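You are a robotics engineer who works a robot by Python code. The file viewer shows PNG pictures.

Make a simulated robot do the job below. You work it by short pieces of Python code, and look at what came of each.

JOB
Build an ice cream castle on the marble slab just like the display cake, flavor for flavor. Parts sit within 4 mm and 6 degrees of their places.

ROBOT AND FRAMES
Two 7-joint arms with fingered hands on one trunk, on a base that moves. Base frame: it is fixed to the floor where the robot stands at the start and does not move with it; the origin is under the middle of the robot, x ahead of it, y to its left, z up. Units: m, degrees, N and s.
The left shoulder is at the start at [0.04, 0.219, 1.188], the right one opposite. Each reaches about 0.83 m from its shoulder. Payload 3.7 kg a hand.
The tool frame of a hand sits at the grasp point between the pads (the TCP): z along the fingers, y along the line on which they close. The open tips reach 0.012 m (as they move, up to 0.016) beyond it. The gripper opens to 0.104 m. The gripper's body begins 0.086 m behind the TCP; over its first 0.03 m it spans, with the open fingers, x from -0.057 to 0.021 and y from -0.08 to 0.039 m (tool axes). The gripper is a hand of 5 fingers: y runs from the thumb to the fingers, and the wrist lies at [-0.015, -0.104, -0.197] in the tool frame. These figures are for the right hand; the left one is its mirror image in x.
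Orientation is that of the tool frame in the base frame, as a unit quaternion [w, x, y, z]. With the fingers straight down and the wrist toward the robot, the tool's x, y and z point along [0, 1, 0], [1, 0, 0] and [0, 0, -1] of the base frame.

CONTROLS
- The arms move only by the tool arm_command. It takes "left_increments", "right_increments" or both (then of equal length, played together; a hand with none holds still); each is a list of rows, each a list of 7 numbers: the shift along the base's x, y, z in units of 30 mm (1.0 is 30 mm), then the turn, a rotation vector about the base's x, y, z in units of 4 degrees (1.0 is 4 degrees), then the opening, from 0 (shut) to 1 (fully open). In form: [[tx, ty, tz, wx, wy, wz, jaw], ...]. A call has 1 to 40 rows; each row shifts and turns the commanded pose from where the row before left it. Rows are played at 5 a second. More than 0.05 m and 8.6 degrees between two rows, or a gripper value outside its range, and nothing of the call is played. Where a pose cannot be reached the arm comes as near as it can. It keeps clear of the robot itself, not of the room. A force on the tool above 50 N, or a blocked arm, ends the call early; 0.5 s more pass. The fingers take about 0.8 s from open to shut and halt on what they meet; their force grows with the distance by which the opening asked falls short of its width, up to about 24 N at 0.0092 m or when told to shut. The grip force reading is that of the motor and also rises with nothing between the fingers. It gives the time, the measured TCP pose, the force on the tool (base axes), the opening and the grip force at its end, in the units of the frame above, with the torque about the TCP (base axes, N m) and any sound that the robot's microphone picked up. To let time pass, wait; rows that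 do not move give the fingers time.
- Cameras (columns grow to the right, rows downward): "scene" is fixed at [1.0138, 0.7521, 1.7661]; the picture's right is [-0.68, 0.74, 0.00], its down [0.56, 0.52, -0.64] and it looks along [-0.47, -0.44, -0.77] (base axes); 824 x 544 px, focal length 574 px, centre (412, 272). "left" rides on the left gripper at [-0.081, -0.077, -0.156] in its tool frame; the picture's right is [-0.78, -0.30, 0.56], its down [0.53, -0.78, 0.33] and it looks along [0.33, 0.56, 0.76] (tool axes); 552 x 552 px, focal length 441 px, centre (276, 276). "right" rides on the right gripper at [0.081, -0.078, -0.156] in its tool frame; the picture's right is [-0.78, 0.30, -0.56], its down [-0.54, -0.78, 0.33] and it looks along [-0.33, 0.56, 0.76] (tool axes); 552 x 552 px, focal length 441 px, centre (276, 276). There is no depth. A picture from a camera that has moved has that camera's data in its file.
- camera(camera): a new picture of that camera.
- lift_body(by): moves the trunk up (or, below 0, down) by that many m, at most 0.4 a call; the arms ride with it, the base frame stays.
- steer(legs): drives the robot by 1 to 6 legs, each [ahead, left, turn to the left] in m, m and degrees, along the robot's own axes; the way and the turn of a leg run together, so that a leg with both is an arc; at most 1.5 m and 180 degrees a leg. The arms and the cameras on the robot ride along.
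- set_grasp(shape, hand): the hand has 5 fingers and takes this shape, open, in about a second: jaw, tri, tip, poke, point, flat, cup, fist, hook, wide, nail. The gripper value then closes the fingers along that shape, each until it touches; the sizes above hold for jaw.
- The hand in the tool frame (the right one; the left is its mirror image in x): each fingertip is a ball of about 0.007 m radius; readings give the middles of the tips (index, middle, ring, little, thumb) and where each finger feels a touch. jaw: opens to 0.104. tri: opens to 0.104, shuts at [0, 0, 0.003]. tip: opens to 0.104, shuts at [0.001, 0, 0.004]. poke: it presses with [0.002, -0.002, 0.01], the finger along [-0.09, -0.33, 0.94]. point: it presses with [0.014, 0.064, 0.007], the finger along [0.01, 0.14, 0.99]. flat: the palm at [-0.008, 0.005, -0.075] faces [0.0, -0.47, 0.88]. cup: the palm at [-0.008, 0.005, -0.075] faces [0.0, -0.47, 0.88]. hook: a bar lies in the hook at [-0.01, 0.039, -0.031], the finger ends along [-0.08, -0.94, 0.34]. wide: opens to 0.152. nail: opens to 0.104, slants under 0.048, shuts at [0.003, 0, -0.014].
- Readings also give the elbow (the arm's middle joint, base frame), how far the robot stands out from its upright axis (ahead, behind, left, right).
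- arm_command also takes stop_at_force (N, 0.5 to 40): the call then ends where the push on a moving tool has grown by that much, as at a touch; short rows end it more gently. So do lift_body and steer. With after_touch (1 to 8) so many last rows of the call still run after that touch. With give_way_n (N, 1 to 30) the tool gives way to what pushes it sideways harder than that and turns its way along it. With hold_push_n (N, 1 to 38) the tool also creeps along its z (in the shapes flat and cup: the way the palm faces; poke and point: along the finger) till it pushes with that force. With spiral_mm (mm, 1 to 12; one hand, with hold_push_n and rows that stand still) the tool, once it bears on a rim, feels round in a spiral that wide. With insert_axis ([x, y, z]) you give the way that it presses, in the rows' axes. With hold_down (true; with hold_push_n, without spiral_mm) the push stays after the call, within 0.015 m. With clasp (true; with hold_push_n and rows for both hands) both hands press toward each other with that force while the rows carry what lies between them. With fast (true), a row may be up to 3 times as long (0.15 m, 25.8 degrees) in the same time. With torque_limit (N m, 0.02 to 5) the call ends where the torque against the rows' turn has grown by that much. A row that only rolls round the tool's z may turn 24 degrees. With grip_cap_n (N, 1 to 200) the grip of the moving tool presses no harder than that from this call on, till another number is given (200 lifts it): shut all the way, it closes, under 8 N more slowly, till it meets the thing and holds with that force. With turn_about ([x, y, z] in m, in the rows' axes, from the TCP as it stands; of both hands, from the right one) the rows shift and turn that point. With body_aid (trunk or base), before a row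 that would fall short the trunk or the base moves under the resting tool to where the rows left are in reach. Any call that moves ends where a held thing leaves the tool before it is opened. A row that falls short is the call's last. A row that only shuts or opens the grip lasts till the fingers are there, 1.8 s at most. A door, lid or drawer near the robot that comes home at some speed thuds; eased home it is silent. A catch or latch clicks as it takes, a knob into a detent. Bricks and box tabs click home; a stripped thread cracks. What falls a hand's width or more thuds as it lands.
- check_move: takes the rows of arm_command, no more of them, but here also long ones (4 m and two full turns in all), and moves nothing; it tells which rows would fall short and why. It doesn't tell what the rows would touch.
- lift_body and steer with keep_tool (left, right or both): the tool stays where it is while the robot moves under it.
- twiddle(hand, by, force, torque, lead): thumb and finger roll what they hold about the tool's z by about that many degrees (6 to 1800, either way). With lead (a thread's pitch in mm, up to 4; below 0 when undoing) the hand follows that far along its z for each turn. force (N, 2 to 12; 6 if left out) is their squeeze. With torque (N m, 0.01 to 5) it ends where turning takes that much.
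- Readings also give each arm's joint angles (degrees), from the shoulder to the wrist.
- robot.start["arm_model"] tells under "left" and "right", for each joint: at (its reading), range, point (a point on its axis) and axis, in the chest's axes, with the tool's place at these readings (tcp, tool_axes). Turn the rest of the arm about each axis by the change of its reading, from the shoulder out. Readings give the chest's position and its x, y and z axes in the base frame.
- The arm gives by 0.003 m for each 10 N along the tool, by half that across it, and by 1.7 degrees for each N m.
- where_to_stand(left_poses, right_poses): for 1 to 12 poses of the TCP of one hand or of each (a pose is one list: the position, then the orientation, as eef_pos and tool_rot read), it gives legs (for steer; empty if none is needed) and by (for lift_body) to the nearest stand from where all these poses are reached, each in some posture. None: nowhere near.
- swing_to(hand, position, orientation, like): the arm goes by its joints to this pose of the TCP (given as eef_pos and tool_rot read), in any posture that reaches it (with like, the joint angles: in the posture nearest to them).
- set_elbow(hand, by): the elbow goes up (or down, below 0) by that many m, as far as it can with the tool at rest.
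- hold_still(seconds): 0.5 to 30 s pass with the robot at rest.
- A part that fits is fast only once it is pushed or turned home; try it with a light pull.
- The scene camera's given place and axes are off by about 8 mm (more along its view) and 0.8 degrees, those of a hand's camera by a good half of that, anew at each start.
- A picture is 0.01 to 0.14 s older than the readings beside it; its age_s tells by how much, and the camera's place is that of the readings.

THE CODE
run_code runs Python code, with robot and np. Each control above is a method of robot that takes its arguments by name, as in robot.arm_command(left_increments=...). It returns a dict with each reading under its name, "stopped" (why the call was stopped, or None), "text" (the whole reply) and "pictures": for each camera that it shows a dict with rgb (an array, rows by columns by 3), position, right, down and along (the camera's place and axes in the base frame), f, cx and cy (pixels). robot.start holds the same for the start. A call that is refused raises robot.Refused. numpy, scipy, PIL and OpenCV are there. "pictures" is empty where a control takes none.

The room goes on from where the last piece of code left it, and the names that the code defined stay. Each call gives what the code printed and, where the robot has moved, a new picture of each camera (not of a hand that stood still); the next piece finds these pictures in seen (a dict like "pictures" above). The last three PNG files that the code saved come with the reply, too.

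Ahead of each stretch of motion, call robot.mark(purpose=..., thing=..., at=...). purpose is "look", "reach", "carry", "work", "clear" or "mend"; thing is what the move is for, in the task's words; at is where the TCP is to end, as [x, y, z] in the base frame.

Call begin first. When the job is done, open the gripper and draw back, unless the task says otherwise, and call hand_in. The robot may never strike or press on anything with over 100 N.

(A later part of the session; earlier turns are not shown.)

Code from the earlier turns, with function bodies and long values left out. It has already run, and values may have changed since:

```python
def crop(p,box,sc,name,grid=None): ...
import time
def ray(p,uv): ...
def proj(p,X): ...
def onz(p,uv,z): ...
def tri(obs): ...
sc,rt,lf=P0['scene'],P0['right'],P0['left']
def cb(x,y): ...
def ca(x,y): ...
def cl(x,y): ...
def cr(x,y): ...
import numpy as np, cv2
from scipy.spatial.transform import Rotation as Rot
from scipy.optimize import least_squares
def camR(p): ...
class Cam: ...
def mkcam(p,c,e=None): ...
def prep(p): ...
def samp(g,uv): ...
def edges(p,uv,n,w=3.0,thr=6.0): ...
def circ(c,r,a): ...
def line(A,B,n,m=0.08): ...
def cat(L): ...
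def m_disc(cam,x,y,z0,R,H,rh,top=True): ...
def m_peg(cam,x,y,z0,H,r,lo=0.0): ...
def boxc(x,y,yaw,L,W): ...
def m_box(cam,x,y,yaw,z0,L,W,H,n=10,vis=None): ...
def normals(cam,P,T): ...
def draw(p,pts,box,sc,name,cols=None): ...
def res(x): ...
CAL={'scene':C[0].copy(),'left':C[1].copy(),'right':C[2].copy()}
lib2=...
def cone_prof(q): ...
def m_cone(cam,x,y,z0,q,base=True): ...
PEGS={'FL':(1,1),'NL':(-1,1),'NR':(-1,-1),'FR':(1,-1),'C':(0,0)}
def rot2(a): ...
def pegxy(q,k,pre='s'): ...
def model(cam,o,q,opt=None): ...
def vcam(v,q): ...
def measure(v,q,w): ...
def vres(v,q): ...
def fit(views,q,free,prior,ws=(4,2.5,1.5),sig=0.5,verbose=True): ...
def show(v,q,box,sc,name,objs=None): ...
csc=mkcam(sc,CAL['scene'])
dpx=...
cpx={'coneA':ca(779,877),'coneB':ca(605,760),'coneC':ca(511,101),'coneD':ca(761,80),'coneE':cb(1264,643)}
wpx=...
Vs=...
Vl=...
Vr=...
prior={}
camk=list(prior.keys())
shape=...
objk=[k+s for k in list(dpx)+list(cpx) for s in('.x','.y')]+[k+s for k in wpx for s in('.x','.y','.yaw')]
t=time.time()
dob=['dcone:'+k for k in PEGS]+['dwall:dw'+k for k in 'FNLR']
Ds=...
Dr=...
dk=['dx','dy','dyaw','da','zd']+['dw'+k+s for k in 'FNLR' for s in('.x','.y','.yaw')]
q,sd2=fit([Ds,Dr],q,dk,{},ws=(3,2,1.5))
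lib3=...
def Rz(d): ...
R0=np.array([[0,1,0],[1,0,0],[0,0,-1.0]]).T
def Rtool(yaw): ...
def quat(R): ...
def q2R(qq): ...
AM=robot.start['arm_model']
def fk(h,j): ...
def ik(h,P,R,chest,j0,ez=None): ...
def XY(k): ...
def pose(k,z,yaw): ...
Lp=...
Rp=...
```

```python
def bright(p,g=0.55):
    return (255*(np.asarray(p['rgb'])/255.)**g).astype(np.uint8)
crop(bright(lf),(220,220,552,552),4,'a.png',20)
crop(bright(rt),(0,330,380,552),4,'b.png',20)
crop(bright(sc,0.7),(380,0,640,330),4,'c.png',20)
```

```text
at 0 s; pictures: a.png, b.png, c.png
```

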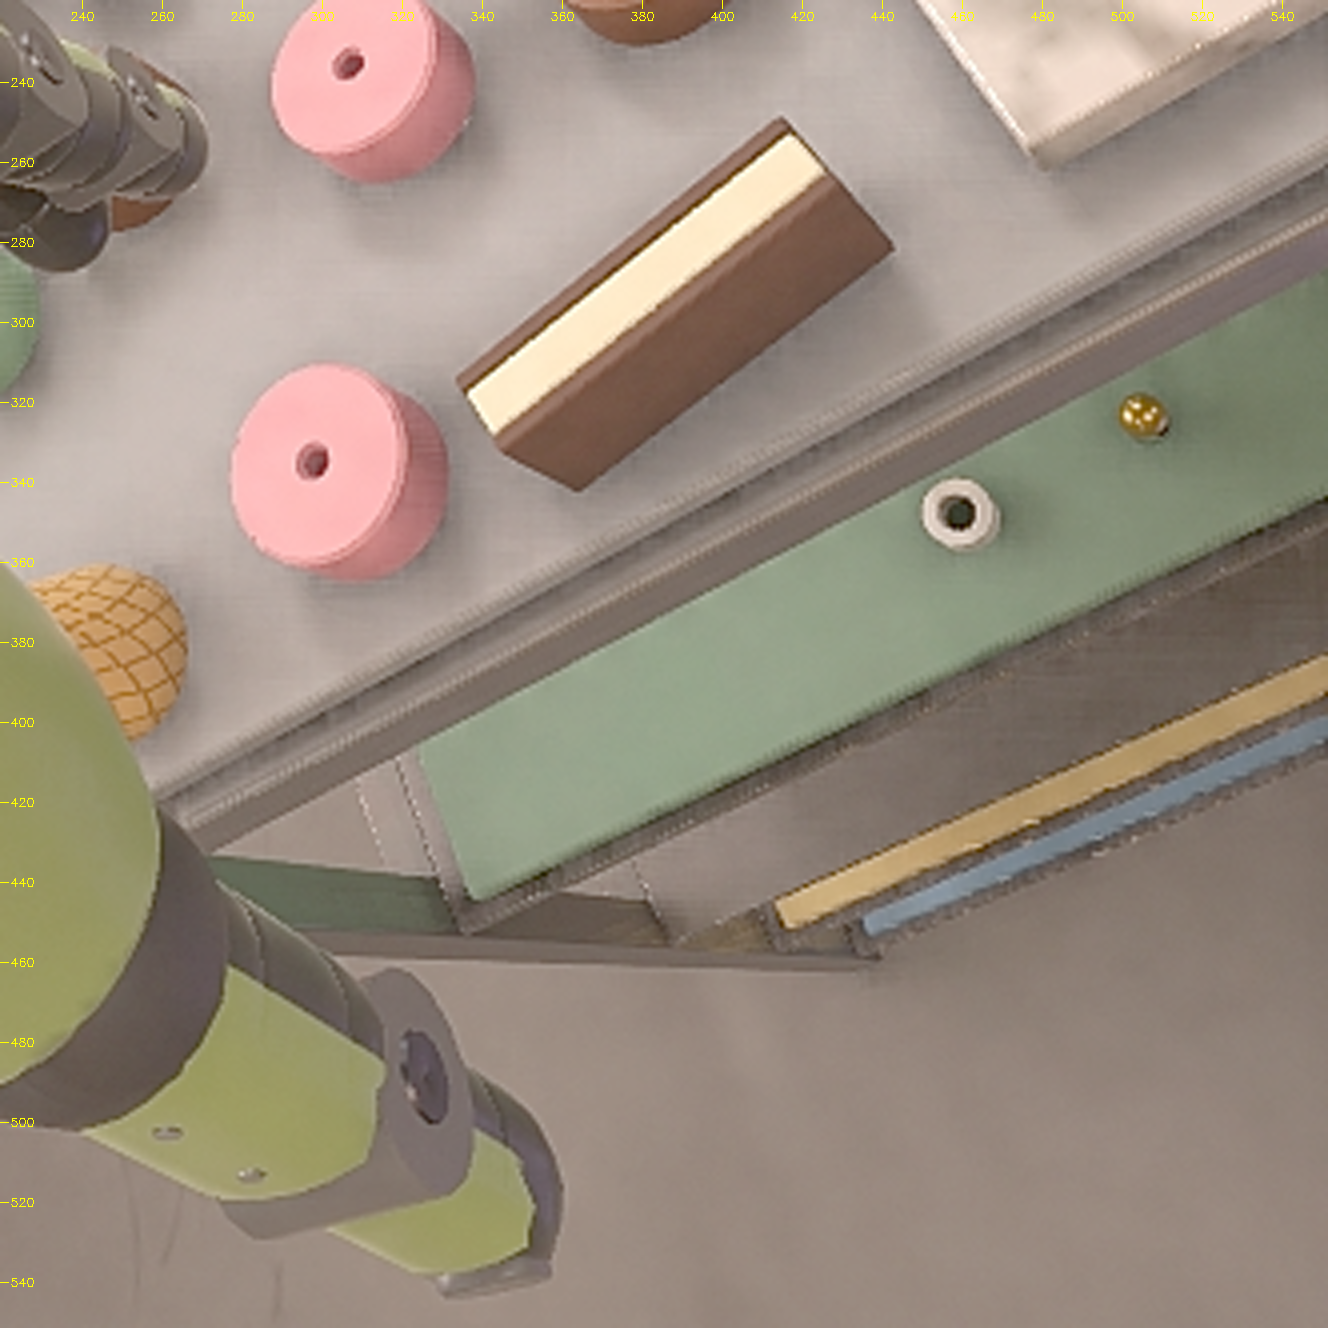

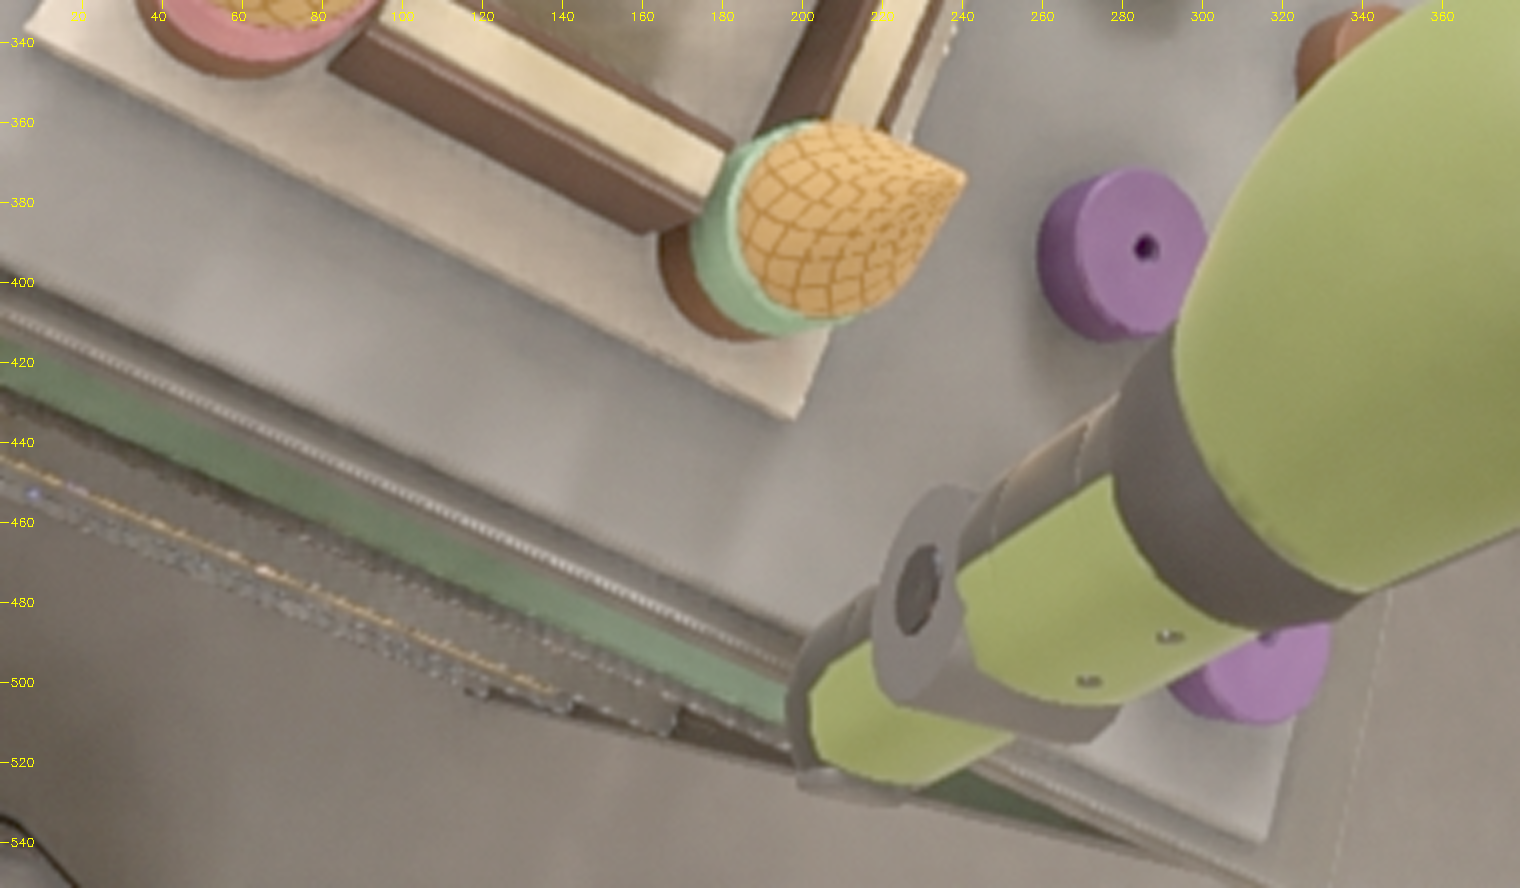

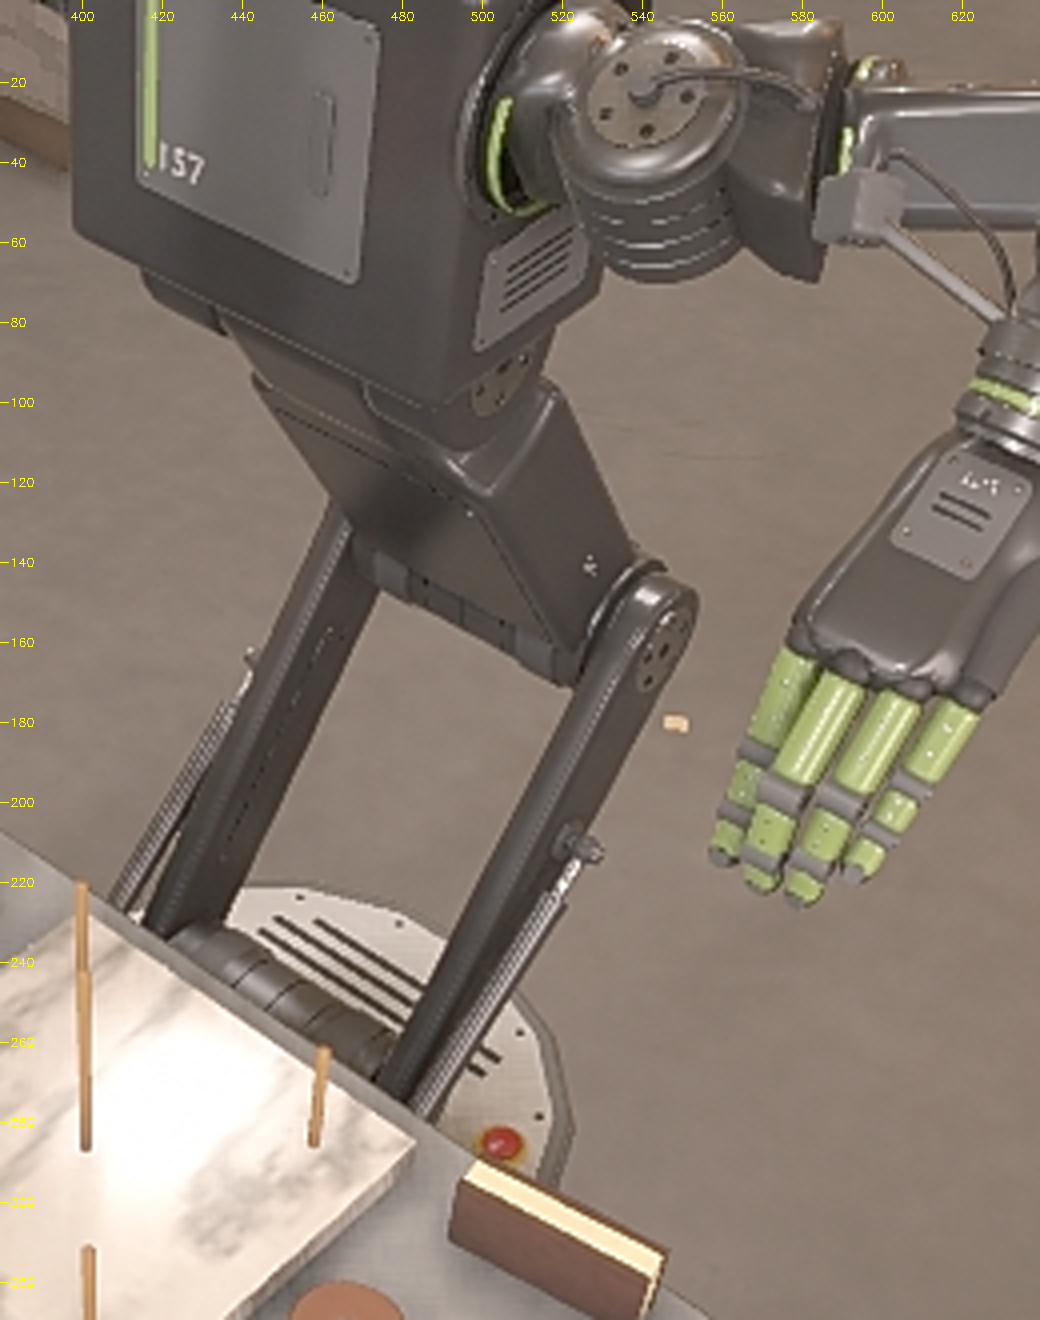

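```python
csc,clf,crt=vcam(Vs,q),vcam(Vl,q),vcam(Vr,q)
def line_y(obs,y=0.25):
    A=[];b=[]
    for c,u1,u2 in obs:
        n=np.cross(c.ray(u1),c.ray(u2)); A.append([n[0],n[2]]); b.append(n@c.t-n[1]*y)
    return np.linalg.solve(A,b)
L=lambda x,y:(220+x/4,220+y/4); Rr=lambda x,y:(x/4,330+y/4); Sx=lambda x,y:(380+x/4,y/4)
print('table edge',clf.onz(L(200,822),0.912),clf.onz(L(1320,208),0.912),crt.onz(Rr(0,315),0.912),crt.onz(Rr(780,667),0.912))
print('green shelf',line_y([(clf,L(470,925),L(1328,510)),(crt,Rr(0,400),Rr(780,735))]))
print('low shelf',line_y([(clf,L(865,955),L(1328,750)),(crt,Rr(0,510),Rr(470,690))]))
print('leg foot',clf.onz(L(880,965),0),crt.onz(Rr(480,698),0))
for z in (0.15,0.2,0.25,0.3):
    pts=np.array([csc.onz(Sx(*u),z)[:2] for u in [(240,886),(320,886),(425,918),(520,975),(555,1030),(575,1128),(560,1190)]])
    o=least_squares(lambda c:np.linalg.norm(pts-c[:2],axis=1)-c[2],[0,0,0.3]); print(z,o.x, 'front in right cam',crt.onz(Rr(0,818),z),crt.onz(Rr(75,886),z))
```

```text
table edge [0.4031 0.6682 0.912 ] [0.4031 0.3711 0.912 ] [0.3996 0.1222 0.912 ] [ 0.3972 -0.0922  0.912 ]
green shelf [0.405  0.6534]
low shelf [0.3844 0.3067]
leg foot [0.4117 0.7491 0.    ] [ 0.4002 -0.2959  0.    ]
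0.15 [-0.0824 -0.0434  0.2596] front in right cam [ 0.2599 -0.0323  0.15  ] [ 0.2422 -0.0855  0.15  ]
0.2 [-0.0484 -0.0186  0.2516] front in right cam [ 0.2634 -0.0259  0.2   ] [ 0.2464 -0.077   0.2   ]
0.25 [-0.0143  0.0061  0.2435] front in right cam [ 0.2668 -0.0195  0.25  ] [ 0.2505 -0.0684  0.25  ]
0.3 [0.0197 0.0309 0.2355] front in right cam [ 0.2702 -0.0131  0.3   ] [ 0.2547 -0.0598  0.3   ]
at 0 s; pictures: none, as the robot has not moved
```

```python
lib4=r'''
def rodr(a,t):
    K=np.array([[0,-a[2],a[1]],[a[2],0,-a[0]],[-a[1],a[0],0]]); return np.eye(3)+np.sin(t)*K+(1-np.cos(t))*K@K
_AM={h:dict(ax=np.array(AM[h]['axis'])/np.linalg.norm(AM[h]['axis'],axis=1)[:,None],pt=np.array(AM[h]['point']),at=np.array(AM[h]['at']),tcp=np.array(AM[h]['tcp']),R=np.array(AM[h]['tool_axes']).T,rg=np.array(AM[h]['range'])) for h in AM}
def fk(h,j):
    m=_AM[h]; R=np.eye(3); t=np.zeros(3); pts=[]; axs=[]; d=np.radians(np.array(j)-m['at'])
    for i in range(7):
        p=m['pt'][i]; pts.append(R@p+t); axs.append(R@m['ax'][i]); Ri=rodr(m['ax'][i],d[i]); t=t+R@(p-Ri@p); R=R@Ri
    return R@m['tcp']+t,R@m['R'],np.array(pts),np.array(axs)
def ik(h,P,R,chest,j0,ez=None,it=40):
    lo,hi=_AM[h]['rg'].T; j=np.array(j0,float)
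    for _ in range(it):
        p,Rr,pts,ax=fk(h,j); E=R@Rr.T
        e=np.r_[P-p-chest,0.2*Rot.from_matrix(E).as_rotvec()]
        J=np.vstack([np.cross(ax,p-pts).T,0.2*ax.T])
        if ez is not None:
            Je=np.cross(ax,pts[3]-pts)[:,2]; Je[3:]=0; J=np.vstack([J,0.04*Je]); e=np.r_[e,0.04*(ez-pts[3,2]-chest[2])]
        dj=np.degrees(np.linalg.solve(J.T@J+2e-5*np.eye(7),J.T@e)); m=np.abs(dj).max()
        if m>20: dj*=20/m
        j=np.clip(j+dj,lo+3,hi-3); j[3]=max(j[3],12)
        if m<0.02: break
    p,Rr,pts,ax=fk(h,j)
    return j,1000*np.linalg.norm(np.r_[P-p-chest,0.2*Rot.from_matrix(R@Rr.T).as_rotvec()]),pts+chest
def seg(a,b,ra,rb,n):
    s=np.linspace(0,1,n)[:,None]; return np.c_[np.array(a)+(np.array(b)-np.array(a))*s,ra+(rb-ra)*s]
def hand_spheres(h,w,tips=None):
    y=w/2+0.007; S=[]
    T=[(0.006,y,0.004),(-0.011,y,0.004),(-0.028,y,0.0),(-0.043,y,-0.017)] if tips is None else tips
    for i,t in enumerate(T):
        kx=[0.010,-0.009,-0.028,-0.047][i]; mid=(0.5*(t[0]+kx),0.035+0.5*(t[1]-0.007)*0.9,-0.045+0.5*min(0,t[2]))
        S+=[seg(t,mid,0.0075,0.0105,6),seg(mid,(kx,0.02,-0.088),0.0105,0.011,5)]
    S+=[seg((0,-y,0.003),(0.004,-0.028-0.45*y,-0.04),0.0075,0.012,6),seg((0.004,-0.028-0.45*y,-0.04),(0.004,-0.038,-0.105),0.012,0.017,6)]
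    for x in(0.006,-0.018,-0.042): S.append(seg((x,0.018,-0.095),(-0.015+(x+0.018)*0.55,-0.066,-0.135),0.016,0.022,7))
    S.append(seg((-0.015,-0.0715,-0.153),(-0.015,-0.104,-0.197),0.033,0.042,4))
    S.append(seg((0.086,-0.086,-0.168),(0.0,-0.095,-0.175),0.008,0.008,6)); S.append([[0.085,-0.084,-0.165,0.026]])
    S=np.vstack(S)
    if h=='left': S[:,0]*=-1
    return S
def sd_cyl(P,x,y,z0,z1,r):
    a=np.hypot(P[:,0]-x,P[:,1]-y)-r; b=np.maximum(z0-P[:,2],P[:,2]-z1); return np.hypot(np.maximum(a,0),np.maximum(b,0))+np.minimum(np.maximum(a,b),0)
def sd_cone(P,x,y,z0):
    r=np.hypot(P[:,0]-x,P[:,1]-y); z=P[:,2]-z0; A=np.array([0.0235,0.01]);B=np.array([0.0015,0.069]); d=B-A
    s=np.clip(((r-A[0])*d[0]+(z-A[1])*d[1])/(d@d),0,1); dist=np.hypot(r-A[0]-s*d[0],z-A[1]-s*d[1])
    ins=(z>0.01)&(z<0.069)&(r<A[0]+(z-0.01)*d[0]/d[1])
    return np.minimum(np.where(ins,-dist,dist),sd_cyl(P,x,y,z0,z0+0.01,0.0235))
def sd_box(P,x,y,yaw,z0,L,W,H):
    u=(P[:,:2]-[x,y])@rot2(yaw); d=np.c_[np.abs(u)-[L/2,W/2],np.abs(P[:,2]-z0-H/2)-H/2]
    return np.linalg.norm(np.maximum(d,0),axis=1)+np.minimum(d.max(1),0)
def sd_obj(P,o):
    return {'cyl':sd_cyl,'cone':sd_cone,'box':sd_box}[o[0]](P,*o[1:])
WALLS={'F':(1,0,np.pi/2),'N':(-1,0,np.pi/2),'L':(0,1,0),'R':(0,-1,0)}
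def wallplace(q,k,pre='s'):
    a,b,y=WALLS[k]; return np.array([q[pre+'x'],q[pre+'y']])+rot2(q[pre+'yaw'])@np.array([a,b])*q[pre+'a'],y+q[pre+'yaw']
def env(q,placed):
    E={}
    for k in PARTS:
        z=q['zt']; xy=(q[k+'.x'],q[k+'.y']); yaw=q.get(k+'.yaw',0)
        if k in placed:
            t=placed[k]
            if t is None: continue
            if k[:4]=='wall': xy,yaw=wallplace(q,t[0]); z=q['zs']
            else: xy=pegxy(q,t[0]); z=q['zs']+t[1]*q['H']
        E[k]=('box',*xy,yaw,z,q['wL'],q['wW'],q['wH']) if k[:4]=='wall' else ('cone',*xy,z) if k[:4]=='cone' else ('cyl',*xy,z,z+q['H'],q['R'])
    for k in PEGS:
        E['peg'+k]=('cyl',*pegxy(q,k),q['zs'],q['zs']+(q['pHC'] if k=='C' else q['pH']),0.003)
        n=4 if k=='C' else 2; E['d'+k]=('cyl',*pegxy(q,k,'d'),q['zd'],q['zd']+n*q['H'],q['R']); E['dc'+k]=('cone',*pegxy(q,k,'d'),q['zd']+n*q['H'])
    for k in WALLS:
        xy,yaw=wallplace(q,k,'d'); E['dw'+k]=('box',*xy,yaw,q['zd'],q['wL'],q['wW'],q['wH'])
    E['sign']=('box',0.667,0.04,np.pi/2,q['zd'],0.08,0.012,0.035)
    E['slab']=('box',q['sx'],q['sy'],q['syaw'],q['zt'],q['sL'],q['sL'],q['zs']-q['zt'])
    E['dboard']=('box',q['dx'],q['dy'],q['dyaw'],q['zt'],0.218,0.218,q['zd']-q['zt'])
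    return E
def clear(S,E,skip=()):
    best=(9,None)
    for k,o in E.items():
        if k in skip: continue
        d=(sd_obj(S[:,:3],o)-S[:,3]).min()
        if d<best[0]: best=(d,k)
    return best
def world(S,P,R): return np.c_[S[:,:3]@R.T+P,S[:,3]]
def armS(pts): return np.vstack([seg(pts[5],pts[3],0.045,0.05,10),seg(pts[3],pts[1],0.05,0.06,6)])
'''
open('vlib4.py','w').write(lib4); exec(lib4)
PARTS=list(dpx)+list(cpx)+list(wpx)
J0={'left':np.array([80,40,-85,70,80,-50,0.]),'right':np.array([80,40,-85,70,90,-50,0.])}
PLAN=[('left','chocA','NR',0),('right','chocD','FR',0),('left','chocB','FL',0),('right','mintC','NR',1),('left','chocC','NL',0),('left','vanA','C',0),('left','pinkA','FR',1),('left','mintA','FL',1),('left','pinkB','NL',1),
('right','wallD','R',0),('left','wallB','F',0),('left','wallC','L',0),('left','wallA','N',0),('left','mintB','C',1),('right','vanB','C',2),('left','pinkC','C',3),
('right','coneB','FR',2),('left','coneA','FL',2),('right','coneC','NR',2),('left','coneE','NL',2),('right','coneD','C',4)]
def scan(h,P,yaws,w,E,skip,chest,Rx=np.eye(3)):
    out=[]
    for y in yaws:
        R=Rtool(y)@Rx; j,e,pts=ik(h,P,R,chest,J0[h],ez=1.22)
        c=clear(np.vstack([world(hand_spheres(h,w),P,R),armS(pts)]),E,skip)
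        out.append(f"{y:.0f}:"+('X' if e>2 else f"{c[0]*1000:.0f}"+('' if c[0]>0.012 else c[1])+('!' if j[3]<28 else '')))
    return ' '.join(out)
def survey(chest,PLAN):
    placed={}
    for h,k,t,lv in PLAN:
        E=env(q,placed); sk=(k,'slab')
        if k[:4]=='wall':
            a=np.degrees(q[k+'.yaw'])-90; gz=0.028; w=0.045; y1=[a,a+180] if a<-45 else [a]; y2={'R':[90,-90],'L':[-90,90],'F':[0],'N':[0]}[t]; T=np.r_[wallplace(q,t)[0],q['zs']+gz]
        else:
            gz=0.016 if k[:4]!='cone' else 0.012; w=0.068; y1=y2=range(-60,61,15); T=np.r_[pegxy(q,t),q['zs']+lv*q['H']+gz]
        print(h,k,'pick',scan(h,np.r_[XY(k),q['zt']+gz],y1,w,E,(k,),chest))
        placed[k]=(t,lv); E=env(q,placed)
        print('    put',t,lv,scan(h,T,y2,w-0.006,E,(k,'slab','peg'+t)+tuple(a for a in placed if placed[a][0]==t),chest))
survey(np.array([0.08,0.26,1.188]),PLAN)
```

```text
left chocA pick -60:-1slab -45:4slab -30:11slab -15:21 0:17 15:4pinkB 30:1pinkB 45:-2pinkB 60:0pinkB
    put NR 0 -60:29 -45:36 -30:41 -15:32 0:25 15:30 30:39 45:43 60:39
right chocD pick -60:40 -45:50 -30:49 -15:43 0:41 15:40 30:41 45:X 60:X
    put FR 0 -60:23 -45:16 -30:15 -15:22 0:34 15:37 30:33 45:34 60:34
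left chocB pick -60:-14wallB -45:-16wallB -30:-16wallB -15:-11wallB 0:-8wallB 15:-6wallB 30:-5wallB 45:-0wallB 60:8wallB
    put FL 0 -60:32 -45:26 -30:26 -15:26 0:32 15:33 30:32 45:27 60:24
right mintC pick -60:6dFR -45:13 -30:6wallD -15:-1wallD 0:-4wallD 15:-4wallD 30:-8wallD 45:-12wallD 60:-15wallD
    put NR 1 -60:X -45:25 -30:23 -15:27 0:38 15:47 30:42 45:43 60:39
left chocC pick -60:3mintB -45:11mintB -30:21 -15:8wallC 0:4wallC 15:10wallC 30:7mintB 45:1mintB 60:-6mintB
    put NL 0 -60:26 -45:32 -30:41 -15:48 0:49 15:34 30:20 45:10wallA 60:10wallA
left vanA pick -60:28 -45:33 -30:27 -15:23 0:22 15:24 30:15 45:10pinkA 60:X
    put C 0 -60:26 -45:29 -30:27 -15:18 0:16 15:22 30:24 45:23 60:27
left pinkA pick -60:40 -45:32 -30:23 -15:19 0:18 15:19 30:24 45:31 60:27
    put FR 1 -60:36 -45:36 -30:38 -15:43 0:48 15:52 30:52 45:48 60:39
left mintA pick -60:51 -45:35 -30:20 -15:6wallB 0:5wallB 15:11wallB 30:15 45:15 60:19
    put FL 1 -60:64 -45:74 -30:70 -15:60 0:51 15:43 30:38 45:36 60:38
left pinkB pick -60:40 -45:34 -30:32 -15:35 0:41 15:49 30:53 45:60 60:48
    put NL 1 -60:32 -45:36 -30:36 -15:39 0:46 15:44 30:34 45:26 60:X
right wallD pick 17:53
    put R 0 90:8pinkA -90:X
left wallB pick 6:35
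    put F 0 0:7mintA
left wallC pick -83:X 97:47
    put L 0 -90:7mintA 90:X
left wallA pick 8:X
    put N 0 0:7pinkB
left mintB pick -60:82 -45:71 -30:61 -15:54 0:51 15:51 30:55 45:63 60:73
    put C 1 -60:10wallB -45:8wallB -30:8wallB -15:11wallB 0:15 15:12wallC 30:10wallC 45:8wallC 60:8wallC
right vanB pick -60:22 -45:12 -30:4sign -15:-1sign 0:-1sign 15:8dboard 30:9dFR 45:16 60:X
    put C 2 -60:X -45:21 -30:23 -15:24 0:24 15:22 30:21 45:21 60:23
left pinkC pick -60:23 -45:32 -30:42 -15:53 0:40 15:X 30:12 45:6coneE 60:9coneE
    put C 3 -60:44 -45:43 -30:42 -15:42 0:43 15:43 30:44 45:X 60:X
right coneB pick -60:19 -45:18 -30:8dcFL -15:10dcFL 0:10dFL 15:12dFL 30:12sign 45:13 60:20
    put FR 2 -60:11wallB -45:15 -30:10wallD -15:9wallD 0:9wallD 15:9wallD 30:11wallD 45:11wallB 60:8wallB
left coneA pick -60:X -45:25 -30:25 -15:17 0:13 15:16 30:X 45:X 60:X
    put FL 2 -60:8wallB -45:12wallB -30:10wallC -15:9wallC 0:9wallC 15:9wallC 30:11wallC 45:15 60:10wallB
right coneC pick -60:9purA -45:20 -30:X -15:6purB 0:0purB 15:1purB 30:X 45:X 60:-2purA
    put NR 2 -60:X -45:X -30:8wallD -15:8wallD 0:8wallD 15:8wallD 30:8wallD 45:10wallD 60:8wallA
left coneE pick -60:211 -45:218 -30:227 -15:238 0:214 15:190 30:173 45:166 60:169
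    put NL 2 -60:8wallA -45:9wallC -30:8wallC -15:8wallC 0:8wallC 15:8wallC 30:8wallC 45:X 60:X
right coneD pick -60:-11purB -45:-11purB -30:-3purB -15:-1purB 0:13 15:12purA 30:6purA 45:1purA 60:2purA
    put C 4 -60:X -45:X -30:47 -15:43 0:39 15:41 30:49 45:50 60:47
at 0 s; pictures: none, as the robot has not moved
```

```python
def Ry(d): return Rot.from_euler('y',d,degrees=True).as_matrix()
def Rx(d): return Rot.from_euler('x',d,degrees=True).as_matrix()
for chest in ([0.06,0.26,1.188],[0.075,0.26,1.188],[0.06,0.26,1.23]):
    chest=np.array(chest); print(chest)
    for h,k,P,yaw,roll in [('left','wallA',np.r_[XY('wallA'),.947],8,0),('left','wallAup',np.r_[XY('wallA'),1.06],8,0),('left','wallC',np.r_[XY('wallC'),.947],-83,15),('left','wallC',np.r_[XY('wallC'),.947],-83,20),('left','wallC',np.r_[XY('wallC'),.947],97,0),('left','L',np.r_[wallplace(q,'L')[0],.965],-90,15),('left','wallB',np.r_[XY('wallB'),.947],6,0),('left','pinkC',np.r_[XY('pinkC'),.935],-20,0),('left','coneA',np.r_[XY('coneA'),.93],-20,0),('left','vanA',np.r_[XY('vanA'),.93],-20,0),
        ('right','wallD',np.r_[XY('wallD'),.947],17,0),('right','chocD',np.r_[XY('chocD'),.935],0,0),('right','vanB',np.r_[XY('vanB'),.935],-50,0),('right','vanB',np.r_[XY('vanB'),.935],45,0),('right','coneB',np.r_[XY('coneB'),.935],45,0),('right','coneC',np.r_[XY('coneC'),.935],-40,0),('right','coneD',np.r_[XY('coneD'),.935],5,0),('right','R',np.r_[wallplace(q,'R')[0],.965],90,0),('right','NRup',np.r_[XY('NR'),1.1],30,0),('right','Cup',np.r_[XY('C'),1.13],20,0)]:
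        R=Rtool(yaw)@Ry(roll); j,e,pts=ik(h,P,R,chest,J0[h],ez=1.25,it=80); print(' ',h,k,yaw,roll,round(e,1),np.round(j),np.round(pts[3],2),np.round(pts[5],2))
```

```text
[0.06  0.26  1.188]
  left wallA 8 0 0.0 [ 117.   62. -132.  141.   44.  -69.   97.] [0.25 0.75 1.25] [0.34 0.49 1.14]
  left wallAup 8 0 0.0 [ 117.   68. -103.  139.   70.  -84.   81.] [0.22 0.76 1.25] [0.34 0.49 1.26]
  left wallC -83 15 200.9 [  81.   23. -122.   12.  161.  -99. -124.] [0.39 0.59 1.13] [0.67 0.67 1.06]
  left wallC -83 20 31.4 [  87.   33. -122.   12.  161.  -81. -122.] [0.37 0.63 1.16] [0.63 0.76 1.13]
  left wallC 97 0 35.7 [  96.   16. -144.   25.  110.  -81.  102.] [0.41 0.55 1.21] [0.7  0.57 1.15]
  left L -90 15 0.0 [ 107.   45. -119.  103.  119.  -35.  -55.] [0.33 0.69 1.25] [0.51 0.48 1.16]
  left wallB 6 0 0.0 [ 106.   34. -137.   59.  102.  -33.   33.] [0.36 0.64 1.25] [0.63 0.6  1.14]
  left pinkC -20 0 27.1 [ 134.   89. -144.  125.   69.  -44.   24.] [0.12 0.79 1.19] [0.37 0.64 1.15]
  left coneA -20 0 23.6 [ 102.  -12. -144.   44.  128.  -30.   29.] [0.4  0.4  1.24] [0.63 0.24 1.13]
  left vanA -20 0 0.0 [ 104.    5. -136.   58.  108.  -29.   33.] [0.41 0.49 1.25] [0.63 0.34 1.13]
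  right wallD 17 0 24.8 [ 105.   35. -144.   45.  159.  -36.  -37.] [ 0.36 -0.13  1.24] [ 0.64 -0.17  1.15]
  right chocD 0 0 4.6 [ 114.   57. -144.   70.  116.  -28.    1.] [ 0.27 -0.22  1.25] [ 0.54 -0.24  1.13]
  right vanB -50 0 0.0 [ 104.   17. -137.   59.   86.  -61.   96.] [ 0.4  -0.04  1.25] [0.65 0.06 1.13]
  right vanB 45 0 25.5 [ 101.   27. -140.   43.  161.  -45.  -61.] [ 0.38 -0.1   1.23] [ 0.66 -0.09  1.13]
  right coneB 45 0 10.4 [ 102.   16. -142.   48.  161.  -36.  -47.] [ 0.4  -0.04  1.24] [0.67 0.03 1.13]
  right coneC -40 0 43.4 [ 130.   73. -144.  106.   55.  -58.   84.] [ 0.19 -0.26  1.24] [ 0.45 -0.16  1.16]
  right coneD 5 0 0.0 [ 18. 103. -38. 122.  68. -33.  36.] [ 0.1  -0.27  1.25] [ 0.35 -0.18  1.13]
  right R 90 0 0.0 [ 104.   28. -116.   88.  134.  -44.  -52.] [ 0.38 -0.09  1.25] [0.56 0.12 1.16]
  right NRup 30 0 0.0 [103.  35. -81. 122.  76. -79.  60.] [ 0.36 -0.13  1.25] [0.39 0.16 1.3 ]
  right Cup 20 0 0.0 [101.  16. -77.  97.  70. -87.  61.] [ 0.4  -0.03  1.25] [0.45 0.25 1.33]
[0.075 0.26  1.188]
  left wallA 8 0 20.6 [ 118.   64. -134.  141.   43.  -71.   99.] [0.26 0.75 1.25] [0.35 0.5  1.14]
  left wallAup 8 0 9.4 [ 119.   69. -103.  141.   71.  -84.   82.] [0.23 0.77 1.25] [0.35 0.49 1.26]
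  left wallC -83 15 58.1 [  86.   31. -124.   12.  161.  -87. -120.] [0.39 0.63 1.16] [0.66 0.75 1.12]
  left wallC -83 20 48.1 [  95.   41. -133.   28.  161.  -72. -121.] [0.36 0.67 1.2 ] [0.63 0.78 1.14]
  left wallC 97 0 29.7 [ 101.   20. -144.   38.  105.  -79.  109.] [0.41 0.57 1.23] [0.7  0.57 1.15]
  left L -90 15 0.0 [ 108.   47. -119.  107.  115.  -34.  -51.] [0.33 0.7  1.25] [0.51 0.48 1.16]
  left wallB 6 0 0.0 [ 106.   38. -133.   65.   94.  -35.   39.] [0.37 0.66 1.25] [0.63 0.6  1.14]
  left pinkC -20 0 0.0 [ -8. 102. -12. 128.  67. -32.  32.] [0.14 0.79 1.25] [0.37 0.64 1.13]
  left coneA -20 0 0.0 [ 104.  -10. -142.   51.  116.  -29.   39.] [0.42 0.41 1.25] [0.63 0.25 1.13]
  left vanA -20 0 0.0 [ 103.    9. -131.   64.   96.  -31.   41.] [0.42 0.51 1.25] [0.63 0.34 1.13]
  right wallD 17 0 7.6 [ 107.   39. -144.   52.  151.  -33.  -33.] [ 0.36 -0.15  1.25] [ 0.64 -0.17  1.15]
  right chocD 0 0 5.5 [ 117.   60. -144.   74.  110.  -28.    5.] [ 0.27 -0.23  1.25] [ 0.54 -0.24  1.13]
  right vanB -50 0 0.0 [ 104.   21. -133.   65.   80.  -65.  100.] [ 0.41 -0.06  1.25] [0.65 0.06 1.13]
  right vanB 45 0 13.4 [ 104.   30. -141.   51.  161.  -41.  -59.] [ 0.39 -0.11  1.24] [ 0.66 -0.09  1.13]
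  right coneB 45 0 0.0 [ 105.   19. -141.   56.  158.  -32.  -44.] [ 0.41 -0.05  1.25] [0.67 0.03 1.13]
  right coneC -40 0 66.6 [ 134.   77. -144.  109.   54.  -61.   84.] [ 0.18 -0.27  1.23] [ 0.45 -0.15  1.17]
  right coneD 5 0 0.0 [ 28. 104. -49. 124.  67. -33.  36.] [ 0.1  -0.27  1.25] [ 0.35 -0.18  1.13]
  right R 90 0 0.0 [ 104.   30. -116.   92.  131.  -43.  -49.] [ 0.39 -0.1   1.25] [0.56 0.12 1.16]
  right NRup 30 0 0.0 [102.  35. -80. 125.  76. -80.  62.] [ 0.38 -0.13  1.25] [0.39 0.16 1.3 ]
  right Cup 20 0 0.0 [101.  16. -76. 100.  70. -88.  63.] [ 0.42 -0.03  1.25] [0.45 0.25 1.33]
[0.06 0.26 1.23]
  left wallA 8 0 0.0 [ 101.   63. -125.  138.   35.  -71.   98.] [0.25 0.75 1.25] [0.34 0.49 1.14]
  left wallAup 8 0 0.6 [ 98.  69. -92. 141.  60. -85.  82.] [0.23 0.76 1.25] [0.34 0.49 1.26]
  left wallC -83 15 171.9 [  79.   26. -119.   12.  161.  -96. -126.] [0.38 0.6  1.16] [0.65 0.7  1.09]
  left wallC -83 20 63.7 [  81.   31. -118.   12.  161.  -81. -126.] [0.37 0.63 1.18] [0.64 0.75 1.12]
  left wallC 97 0 17.2 [  89.   14. -144.   17.  108.  -79.  102.] [0.41 0.54 1.21] [0.69 0.57 1.15]
  left L -90 15 0.0 [  96.   46. -112.  102.  110.  -35.  -53.] [0.33 0.69 1.25] [0.51 0.48 1.16]
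  left wallB 6 0 0.0 [  96.   36. -125.   57.   91.  -34.   36.] [0.36 0.65 1.25] [0.63 0.6  1.14]
  left pinkC -20 0 17.0 [ 123.   85. -144.  123.   60.  -35.   31.] [0.14 0.79 1.24] [0.37 0.64 1.14]
  left coneA -20 0 7.7 [  96.  -13. -144.   40.  122.  -29.   31.] [0.41 0.4  1.25] [0.63 0.25 1.13]
  left vanA -20 0 0.0 [  96.    7. -129.   55.   96.  -30.   36.] [0.42 0.5  1.25] [0.63 0.34 1.13]
  right wallD 17 0 0.0 [  98.   35. -141.   42.  156.  -34.  -39.] [ 0.36 -0.14  1.25] [ 0.64 -0.18  1.14]
  right chocD 0 0 0.0 [ 101.   59. -129.   67.  105.  -28.    4.] [ 0.27 -0.23  1.25] [ 0.54 -0.24  1.13]
  right vanB -50 0 0.0 [  96.   19. -128.   56.   76.  -63.   97.] [ 0.4  -0.05  1.25] [0.65 0.06 1.13]
  right vanB 45 0 13.7 [  94.   27. -136.   40.  161.  -43.  -63.] [ 0.39 -0.09  1.24] [ 0.66 -0.09  1.13]
  right coneB 45 0 0.4 [  96.   16. -139.   45.  161.  -34.  -49.] [ 0.41 -0.03  1.25] [0.67 0.03 1.13]
  right coneC -40 0 0.0 [ 110.   75. -133.  103.   49.  -57.   87.] [ 0.19 -0.26  1.25] [ 0.44 -0.16  1.13]
  right coneD 5 0 0.0 [ 36.  96. -60. 120.  59. -34.  37.] [ 0.1  -0.28  1.25] [ 0.35 -0.18  1.13]
  right R 90 0 0.0 [  95.   29. -111.   86.  125.  -44.  -50.] [ 0.39 -0.1   1.25] [0.56 0.12 1.16]
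  right NRup 30 0 0.0 [ 93.  35. -80. 124.  67. -80.  61.] [ 0.37 -0.13  1.25] [0.39 0.16 1.3 ]
  right Cup 20 0 0.0 [ 93.  16. -75. 100.  62. -88.  61.] [ 0.41 -0.03  1.25] [0.45 0.25 1.33]
at 0 s; pictures: none, as the robot has not moved
```

```python
lib5=r'''
def ik_free(h,P,R,chest,j0,it=30,fix=None):
    j=np.array(j0,float); idx=[i for i in range(7) if i!=fix]
    for _ in range(it):
        p,Rr,pts,ax=fk(h,j); e=np.r_[P-p-chest,0.2*Rot.from_matrix(R@Rr.T).as_rotvec()]
        if np.linalg.norm(e)<1e-4: break
        J=np.vstack([np.cross(ax,p-pts).T,0.2*ax.T])[:,idx]
        dj=np.degrees(np.linalg.solve(J.T@J+1e-5*np.eye(len(idx)),J.T@e)); m=np.abs(dj).max()
        if m>20: dj*=20/m
        j[idx]+=dj; j[3]=max(j[3],10)
    return j,1000*np.linalg.norm(e),pts+chest
def manifold(h,P,R,chest,j0):
    j,e,pts=ik_free(h,P,R,chest,j0,60)
    if e>1: return []
    out=[]
    for sgn in(1,-1):
        jj=j.copy(); prev=None; L=[]
        for s in range(26):
            p,Rr,pts,ax=fk(h,jj); J=np.vstack([np.cross(ax,p-pts).T,0.2*ax.T]); n=np.linalg.svd(J)[2][-1]
            if prev is None:
                dz=np.cross(ax[:3],pts[3]-pts[:3])[:,2]@n[:3]; n=n*np.sign(dz)*sgn
            elif n@prev<0: n=-n
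            prev=n; L.append((jj.copy(),pts+chest)); jj,e,_=ik_free(h,P,R,chest,jj+7*n,8)
        out=L[::-1]+out if sgn==-1 else out+L[1:]
    return out
def margin(h,j):
    lo,hi=_AM[h]['rg'].T; return np.minimum(j-lo,hi-j).min()
'''
open('vlib5.py','w').write(lib5); exec(lib5)
E0=env(q,{})
tests=[('left','wallA',np.r_[XY('wallA'),.947],8,0),('left','wallAup',np.r_[XY('wallA'),1.04],8,0),('left','wallC',np.r_[XY('wallC'),.947],-83,15),('left','wallC',np.r_[XY('wallC'),.947],-83,25),('left','wallC',np.r_[XY('wallC'),.947],97,0),('left','wallB',np.r_[XY('wallB'),.947],6,0),('left','pinkC',np.r_[XY('pinkC'),.935],-30,0),('left','coneA',np.r_[XY('coneA'),.93],-20,0),
 ('right','wallD',np.r_[XY('wallD'),.947],17,0),('right','vanB',np.r_[XY('vanB'),.935],-50,0),('right','vanB',np.r_[XY('vanB'),.935],45,0),('right','coneB',np.r_[XY('coneB'),.935],45,0),('right','coneB',np.r_[XY('coneB'),.935],-45,0),('right','coneC',np.r_[XY('coneC'),.935],-40,0),('right','coneD',np.r_[XY('coneD'),.935],5,0),('right','R',np.r_[wallplace(q,'R')[0],.965],90,0)]
for chest in ([0.07,0.26,1.188],[0.07,0.26,1.23],[0.07,0.30,1.23]):
    chest=np.array(chest); print(chest)
    for h,k,P,yaw,roll in tests:
        M=[(j,p) for j,p in manifold(h,P,Rtool(yaw)@Ry(roll),chest,J0[h]) if margin(h,j)>2]
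        if not M: print(' ',h,k,yaw,roll,'none'); continue
        b=max(M,key=lambda m:margin(h,m[0])); ez=[m[1][3,2] for m in M]
        print(' ',h,k,yaw,roll,'ez %.2f..%.2f'%(min(ez),max(ez)),'best',round(margin(h,b[0])),np.round(b[0]),np.round(b[1][3],2),'armclr',[round(1000*clear(armS(m[1]),E0)[0]) for m in (min(M,key=lambda m:m[1][3,2]),b)])
```

```text
[0.07  0.26  1.188]
  left wallA 8 0 none
  left wallAup 8 0 none
  left wallC -83 15 none
  left wallC -83 25 ez 1.08..1.19 best 35 [  76.   47.  -68.   37.  116.  -73. -110.] [0.33 0.7  1.14] armclr [63, 112]
  left wallC 97 0 ez 1.10..1.22 best 27 [  93.   24. -119.   34.   80.  -88.  108.] [0.41 0.59 1.2 ] armclr [89, 143]
  left wallB 6 0 ez 1.02..1.26 best 60 [ 83.  43. -87.  63.  67. -54.  33.] [0.35 0.68 1.16] armclr [33, 123]
  left pinkC -30 0 ez 1.18..1.35 best 21 [ -9.  98.  -8. 123.  83. -34.   6.] [0.14 0.79 1.23] armclr [120, 120]
  left coneA -20 0 ez 1.05..1.24 best 23 [ 83.  -0. -89.  49.  63. -54.  36.] [0.42 0.46 1.15] armclr [2, 39]
  right wallD 17 0 ez 1.06..1.24 best 48 [ 82.  46. -82.  50.  94. -52. -17.] [ 0.34 -0.18  1.16] armclr [35, 119]
  right vanB -50 0 ez 1.02..1.27 best 38 [  93.   26. -109.   63.   63.  -76.   94.] [ 0.4  -0.08  1.2 ] armclr [-34, 16]
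  right vanB 45 0 ez 1.05..1.23 best 47 [ 86.  37. -94.  49. 115. -53. -42.] [ 0.37 -0.14  1.17] armclr [-11, 64]
  right coneB 45 0 ez 1.04..1.25 best 49 [ 83.  26. -88.  54.  99. -51. -23.] [ 0.4  -0.09  1.15] armclr [-29, 24]
  right coneB -45 0 ez 1.04..1.26 best 34 [  90.   11. -103.   55.   60.  -80.   95.] [ 0.42 -0.    1.18] armclr [-16, 35]
  right coneC -40 0 ez 0.94..1.23 best 37 [ 29.  75. -30. 107.  44. -78.  67.] [ 0.17 -0.27  1.12] armclr [68, 101]
  right coneD 5 0 ez 1.11..1.36 best 20 [ -4. 117. -29. 124.  58. -17.  55.] [ 0.13 -0.25  1.32] armclr [134, 134]
  right R 90 0 ez 0.98..1.31 best 54 [ 84.  32. -87.  90. 107. -60. -38.] [ 0.39 -0.12  1.16] armclr [5, 38]
[0.07 0.26 1.23]
  left wallA 8 0 ez 0.92..1.30 best 4 [   4.    5.    2.  140.    1. -108.    8.] [0.15 0.51 0.92] armclr [142, 142]
  left wallAup 8 0 none
  left wallC -83 15 none
  left wallC -83 25 ez 1.11..1.21 best 31 [  61.   36.  -16.   33.   74.  -84. -114.] [0.35 0.66 1.12] armclr [85, 94]
  left wallC 97 0 ez 1.13..1.23 best 28 [  86.   23. -109.   30.   70.  -87.  107.] [0.41 0.58 1.2 ] armclr [120, 143]
  left wallB 6 0 ez 1.05..1.28 best 59 [ 71.  41. -72.  61.  58. -55.  30.] [0.35 0.67 1.16] armclr [57, 121]
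  left pinkC -30 0 ez 1.02..1.23 best 23 [ -4.  47.  13. 121.  62. -80. -13.] [0.11 0.71 1.02] armclr [120, 120]
  left coneA -20 0 ez 1.08..1.26 best 22 [ 79.  -1. -90.  45.  61. -50.  36.] [0.42 0.45 1.17] armclr [14, 45]
  right wallD 17 0 ez 1.08..1.26 best 45 [ 77.  44. -82.  47.  95. -48. -19.] [ 0.34 -0.17  1.18] armclr [46, 128]
  right vanB -50 0 ez 1.05..1.28 best 40 [  86.   26. -104.   60.   57.  -75.   95.] [ 0.4  -0.08  1.21] armclr [-28, 18]
  right vanB 45 0 ez 1.08..1.24 best 44 [ 81.  35. -93.  46. 117. -50. -46.] [ 0.38 -0.13  1.19] armclr [9, 64]
  right coneB 45 0 ez 1.07..1.26 best 48 [ 79.  25. -88.  51.  99. -48. -26.] [ 0.4  -0.08  1.18] armclr [-24, 27]
  right coneB -45 0 ez 1.06..1.27 best 34 [ 81.  11. -94.  52.  49. -81.  93.] [ 0.42 -0.    1.18] armclr [2, 35]
  right coneC -40 0 ez 0.97..1.26 best 39 [ 21.  71. -26. 105.  38. -75.  67.] [ 0.17 -0.26  1.13] armclr [78, 101]
  right coneD 5 0 ez 1.18..1.37 best 23 [ -6. 108. -29. 121.  48. -21.  58.] [ 0.14 -0.27  1.32] armclr [134, 134]
  right R 90 0 ez 1.00..1.32 best 55 [ 77.  32. -84.  89. 102. -59. -40.] [ 0.38 -0.11  1.17] armclr [11, 40]
[0.07 0.3  1.23]
  left wallA 8 0 ez 0.92..1.32 best 4 [   4.   -4.   -4.  140.  -11. -108.    4.] [0.15 0.49 0.92] armclr [141, 143]
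  left wallAup 8 0 none
  left wallC -83 15 ez 1.15..1.20 best 19 [  77.   36.  -70.   21.  115.  -79. -109.] [0.37 0.69 1.18] armclr [111, 134]
  left wallC -83 25 ez 1.08..1.23 best 44 [  62.   44.  -48.   46.  100.  -71. -104.] [0.33 0.73 1.13] armclr [63, 116]
  left wallC 97 0 ez 1.12..1.24 best 28 [  89.   21. -118.   34.   78.  -87.  114.] [0.41 0.61 1.22] armclr [108, 143]
  left wallB 6 0 ez 1.04..1.29 best 61 [ 77.  39. -83.  64.  59. -54.  39.] [0.36 0.7  1.18] armclr [54, 131]
  left pinkC -30 0 ez 0.96..1.25 best 19 [  2.  32.  13. 125.  51. -92. -15.] [0.14 0.69 0.96] armclr [118, 118]
  left coneA -20 0 ez 1.11..1.23 best 12 [ 79. -11. -89.  34.  62. -49.  33.] [0.41 0.44 1.17] armclr [23, 44]
  right wallD 17 0 ez 1.11..1.24 best 35 [  87.   43. -109.   37.  127.  -43.  -35.] [ 0.35 -0.12  1.21] armclr [51, 128]
  right vanB -50 0 ez 1.05..1.28 best 43 [  87.   30. -104.   60.   57.  -72.   92.] [ 0.39 -0.06  1.21] armclr [-23, 16]
  right vanB 45 0 ez 1.10..1.23 best 37 [ 75.  35. -77.  39. 107. -58. -51.] [ 0.37 -0.09  1.17] armclr [16, 64]
  right coneB 45 0 ez 1.07..1.25 best 48 [ 77.  28. -82.  50.  98. -51. -32.] [ 0.39 -0.06  1.17] armclr [-25, 19]
  right coneB -45 0 ez 1.05..1.27 best 39 [  86.   16. -104.   56.   57.  -76.   95.] [0.42 0.01 1.2 ] armclr [1, 46]
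  right coneC -40 0 ez 0.98..1.25 best 44 [ 17.  73. -20. 100.  41. -70.  61.] [ 0.16 -0.22  1.14] armclr [81, 101]
  right coneD 5 0 ez 1.15..1.36 best 29 [ -6. 111. -33. 115.  59. -12.  46.] [ 0.14 -0.22  1.33] armclr [134, 134]
  right R 90 0 ez 1.00..1.32 best 53 [ 79.  38. -87.  91. 107. -58. -45.] [ 0.37 -0.1   1.18] armclr [11, 45]
at 0 s; pictures: none, as the robot has not moved
```

```python
robot.mark(purpose='reach',thing='chocolate scoops (take the stand in front of the marble slab)',at=[0.394,0.783,1.153])
r=robot.steer(legs=[[0.05,0.275,0]]); print(r['text']); r_st=r
r=robot.set_grasp(shape='tri',hand='left')
r=robot.set_grasp(shape='tri',hand='right'); print(r['text'])
LAST=r
```

```text
time_s: 2.8
left_eef_pos: [0.4002, 0.7789, 1.1531]
left_tool_rot: [0.0, 0.711, 0.703, -0.002]
left_force: [-0.2, 0.1, 0.4]
left_moment: [0.0, -0.02, 0.01]
left_opening: 0.1035
left_finger_force: 0.0
left_shape: jaw
left_fingertips: [[-0.0059, 0.0578, 0.003], [0.0111, 0.0584, 0.0046], [0.0288, 0.0602, -0.0004], [0.0433, 0.0565, -0.0196], [0.0, -0.0586, 0.0018]]
left_joint angles: [55.4, 112.5, -35.9, 106.9, 106.9, -69.3, 3.3]
left_elbow: [0.018, 0.7914, 1.2645]
right_eef_pos: [0.4763, 0.3167, 1.243]
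right_tool_rot: [0.0, 0.71, 0.704, -0.001]
right_force: [-0.5, 0.9, 0.0]
right_moment: [-0.02, -0.01, -0.02]
right_opening: 0.1036
right_finger_force: 0.1
right_shape: jaw
right_fingertips: [[0.0056, 0.0578, 0.0032], [-0.0116, 0.0596, 0.0036], [-0.0282, 0.0592, -0.0002], [-0.0429, 0.0566, -0.0186], [0.0008, -0.0593, 0.0023]]
right_joint angles: [129.4, 10.9, -86.6, 92.9, -87.3, 93.7, -97.8]
right_elbow: [0.3352, 0.0103, 1.3888]
trunk travel left (down, up): [-0.425, 0.046]
robot x, y, heading: [0.0541, 0.275, -0.7]
stands out: [0.5, 0.327, 0.589, 0.311]
chest position: [0.0538, 0.2762, 1.1878]
chest axes: [[0.9999, -0.01, -0.001], [0.01, 0.9999, -0.0028], [0.001, 0.0028, 1.0]]
time_s: 4.6
left_eef_pos: [0.4006, 0.7785, 1.154]
left_tool_rot: [0.0, 0.711, 0.703, -0.002]
left_force: [0.2, -0.2, 0.3]
left_moment: [0.02, 0.0, 0.0]
left_opening: 0.1021
left_finger_force: 0.1
left_shape: tri
left_fingertips: [[-0.0086, 0.0582, 0.0034], [0.0091, 0.0586, 0.0047], [0.0257, -0.0073, -0.0546], [0.036, -0.0095, -0.0607], [0.0003, -0.0599, 0.0021]]
left_joint angles: [55.4, 112.6, -35.9, 106.9, 106.9, -69.3, 3.2]
left_elbow: [0.018, 0.7914, 1.2645]
right_eef_pos: [0.4769, 0.3154, 1.243]
right_tool_rot: [0.0, 0.711, 0.703, -0.001]
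right_force: [1.4, 0.1, 0.5]
right_moment: [-0.04, -0.01, 0.0]
right_opening: 0.102
right_finger_force: 0.0
right_shape: tri
right_fingertips: [[0.0086, 0.0586, 0.0039], [-0.0089, 0.0591, 0.004], [-0.0257, -0.007, -0.052], [-0.0373, -0.0091, -0.0566], [0.0008, -0.0593, 0.0023]]
right_joint angles: [129.4, 10.8, -86.6, 92.9, -87.3, 93.7, -97.8]
right_elbow: [0.3352, 0.0103, 1.3888]
trunk travel left (down, up): [-0.425, 0.046]
robot x, y, heading: [0.0541, 0.2749, -0.7]
stands out: [0.5, 0.327, 0.588, 0.311]
chest position: [0.053, 0.2771, 1.1873]
chest axes: [[0.9999, -0.0101, -0.0009], [0.0101, 0.9999, -0.0023], [0.0009, 0.0023, 1.0]]
at 5 s; pictures: scene, right, left
```

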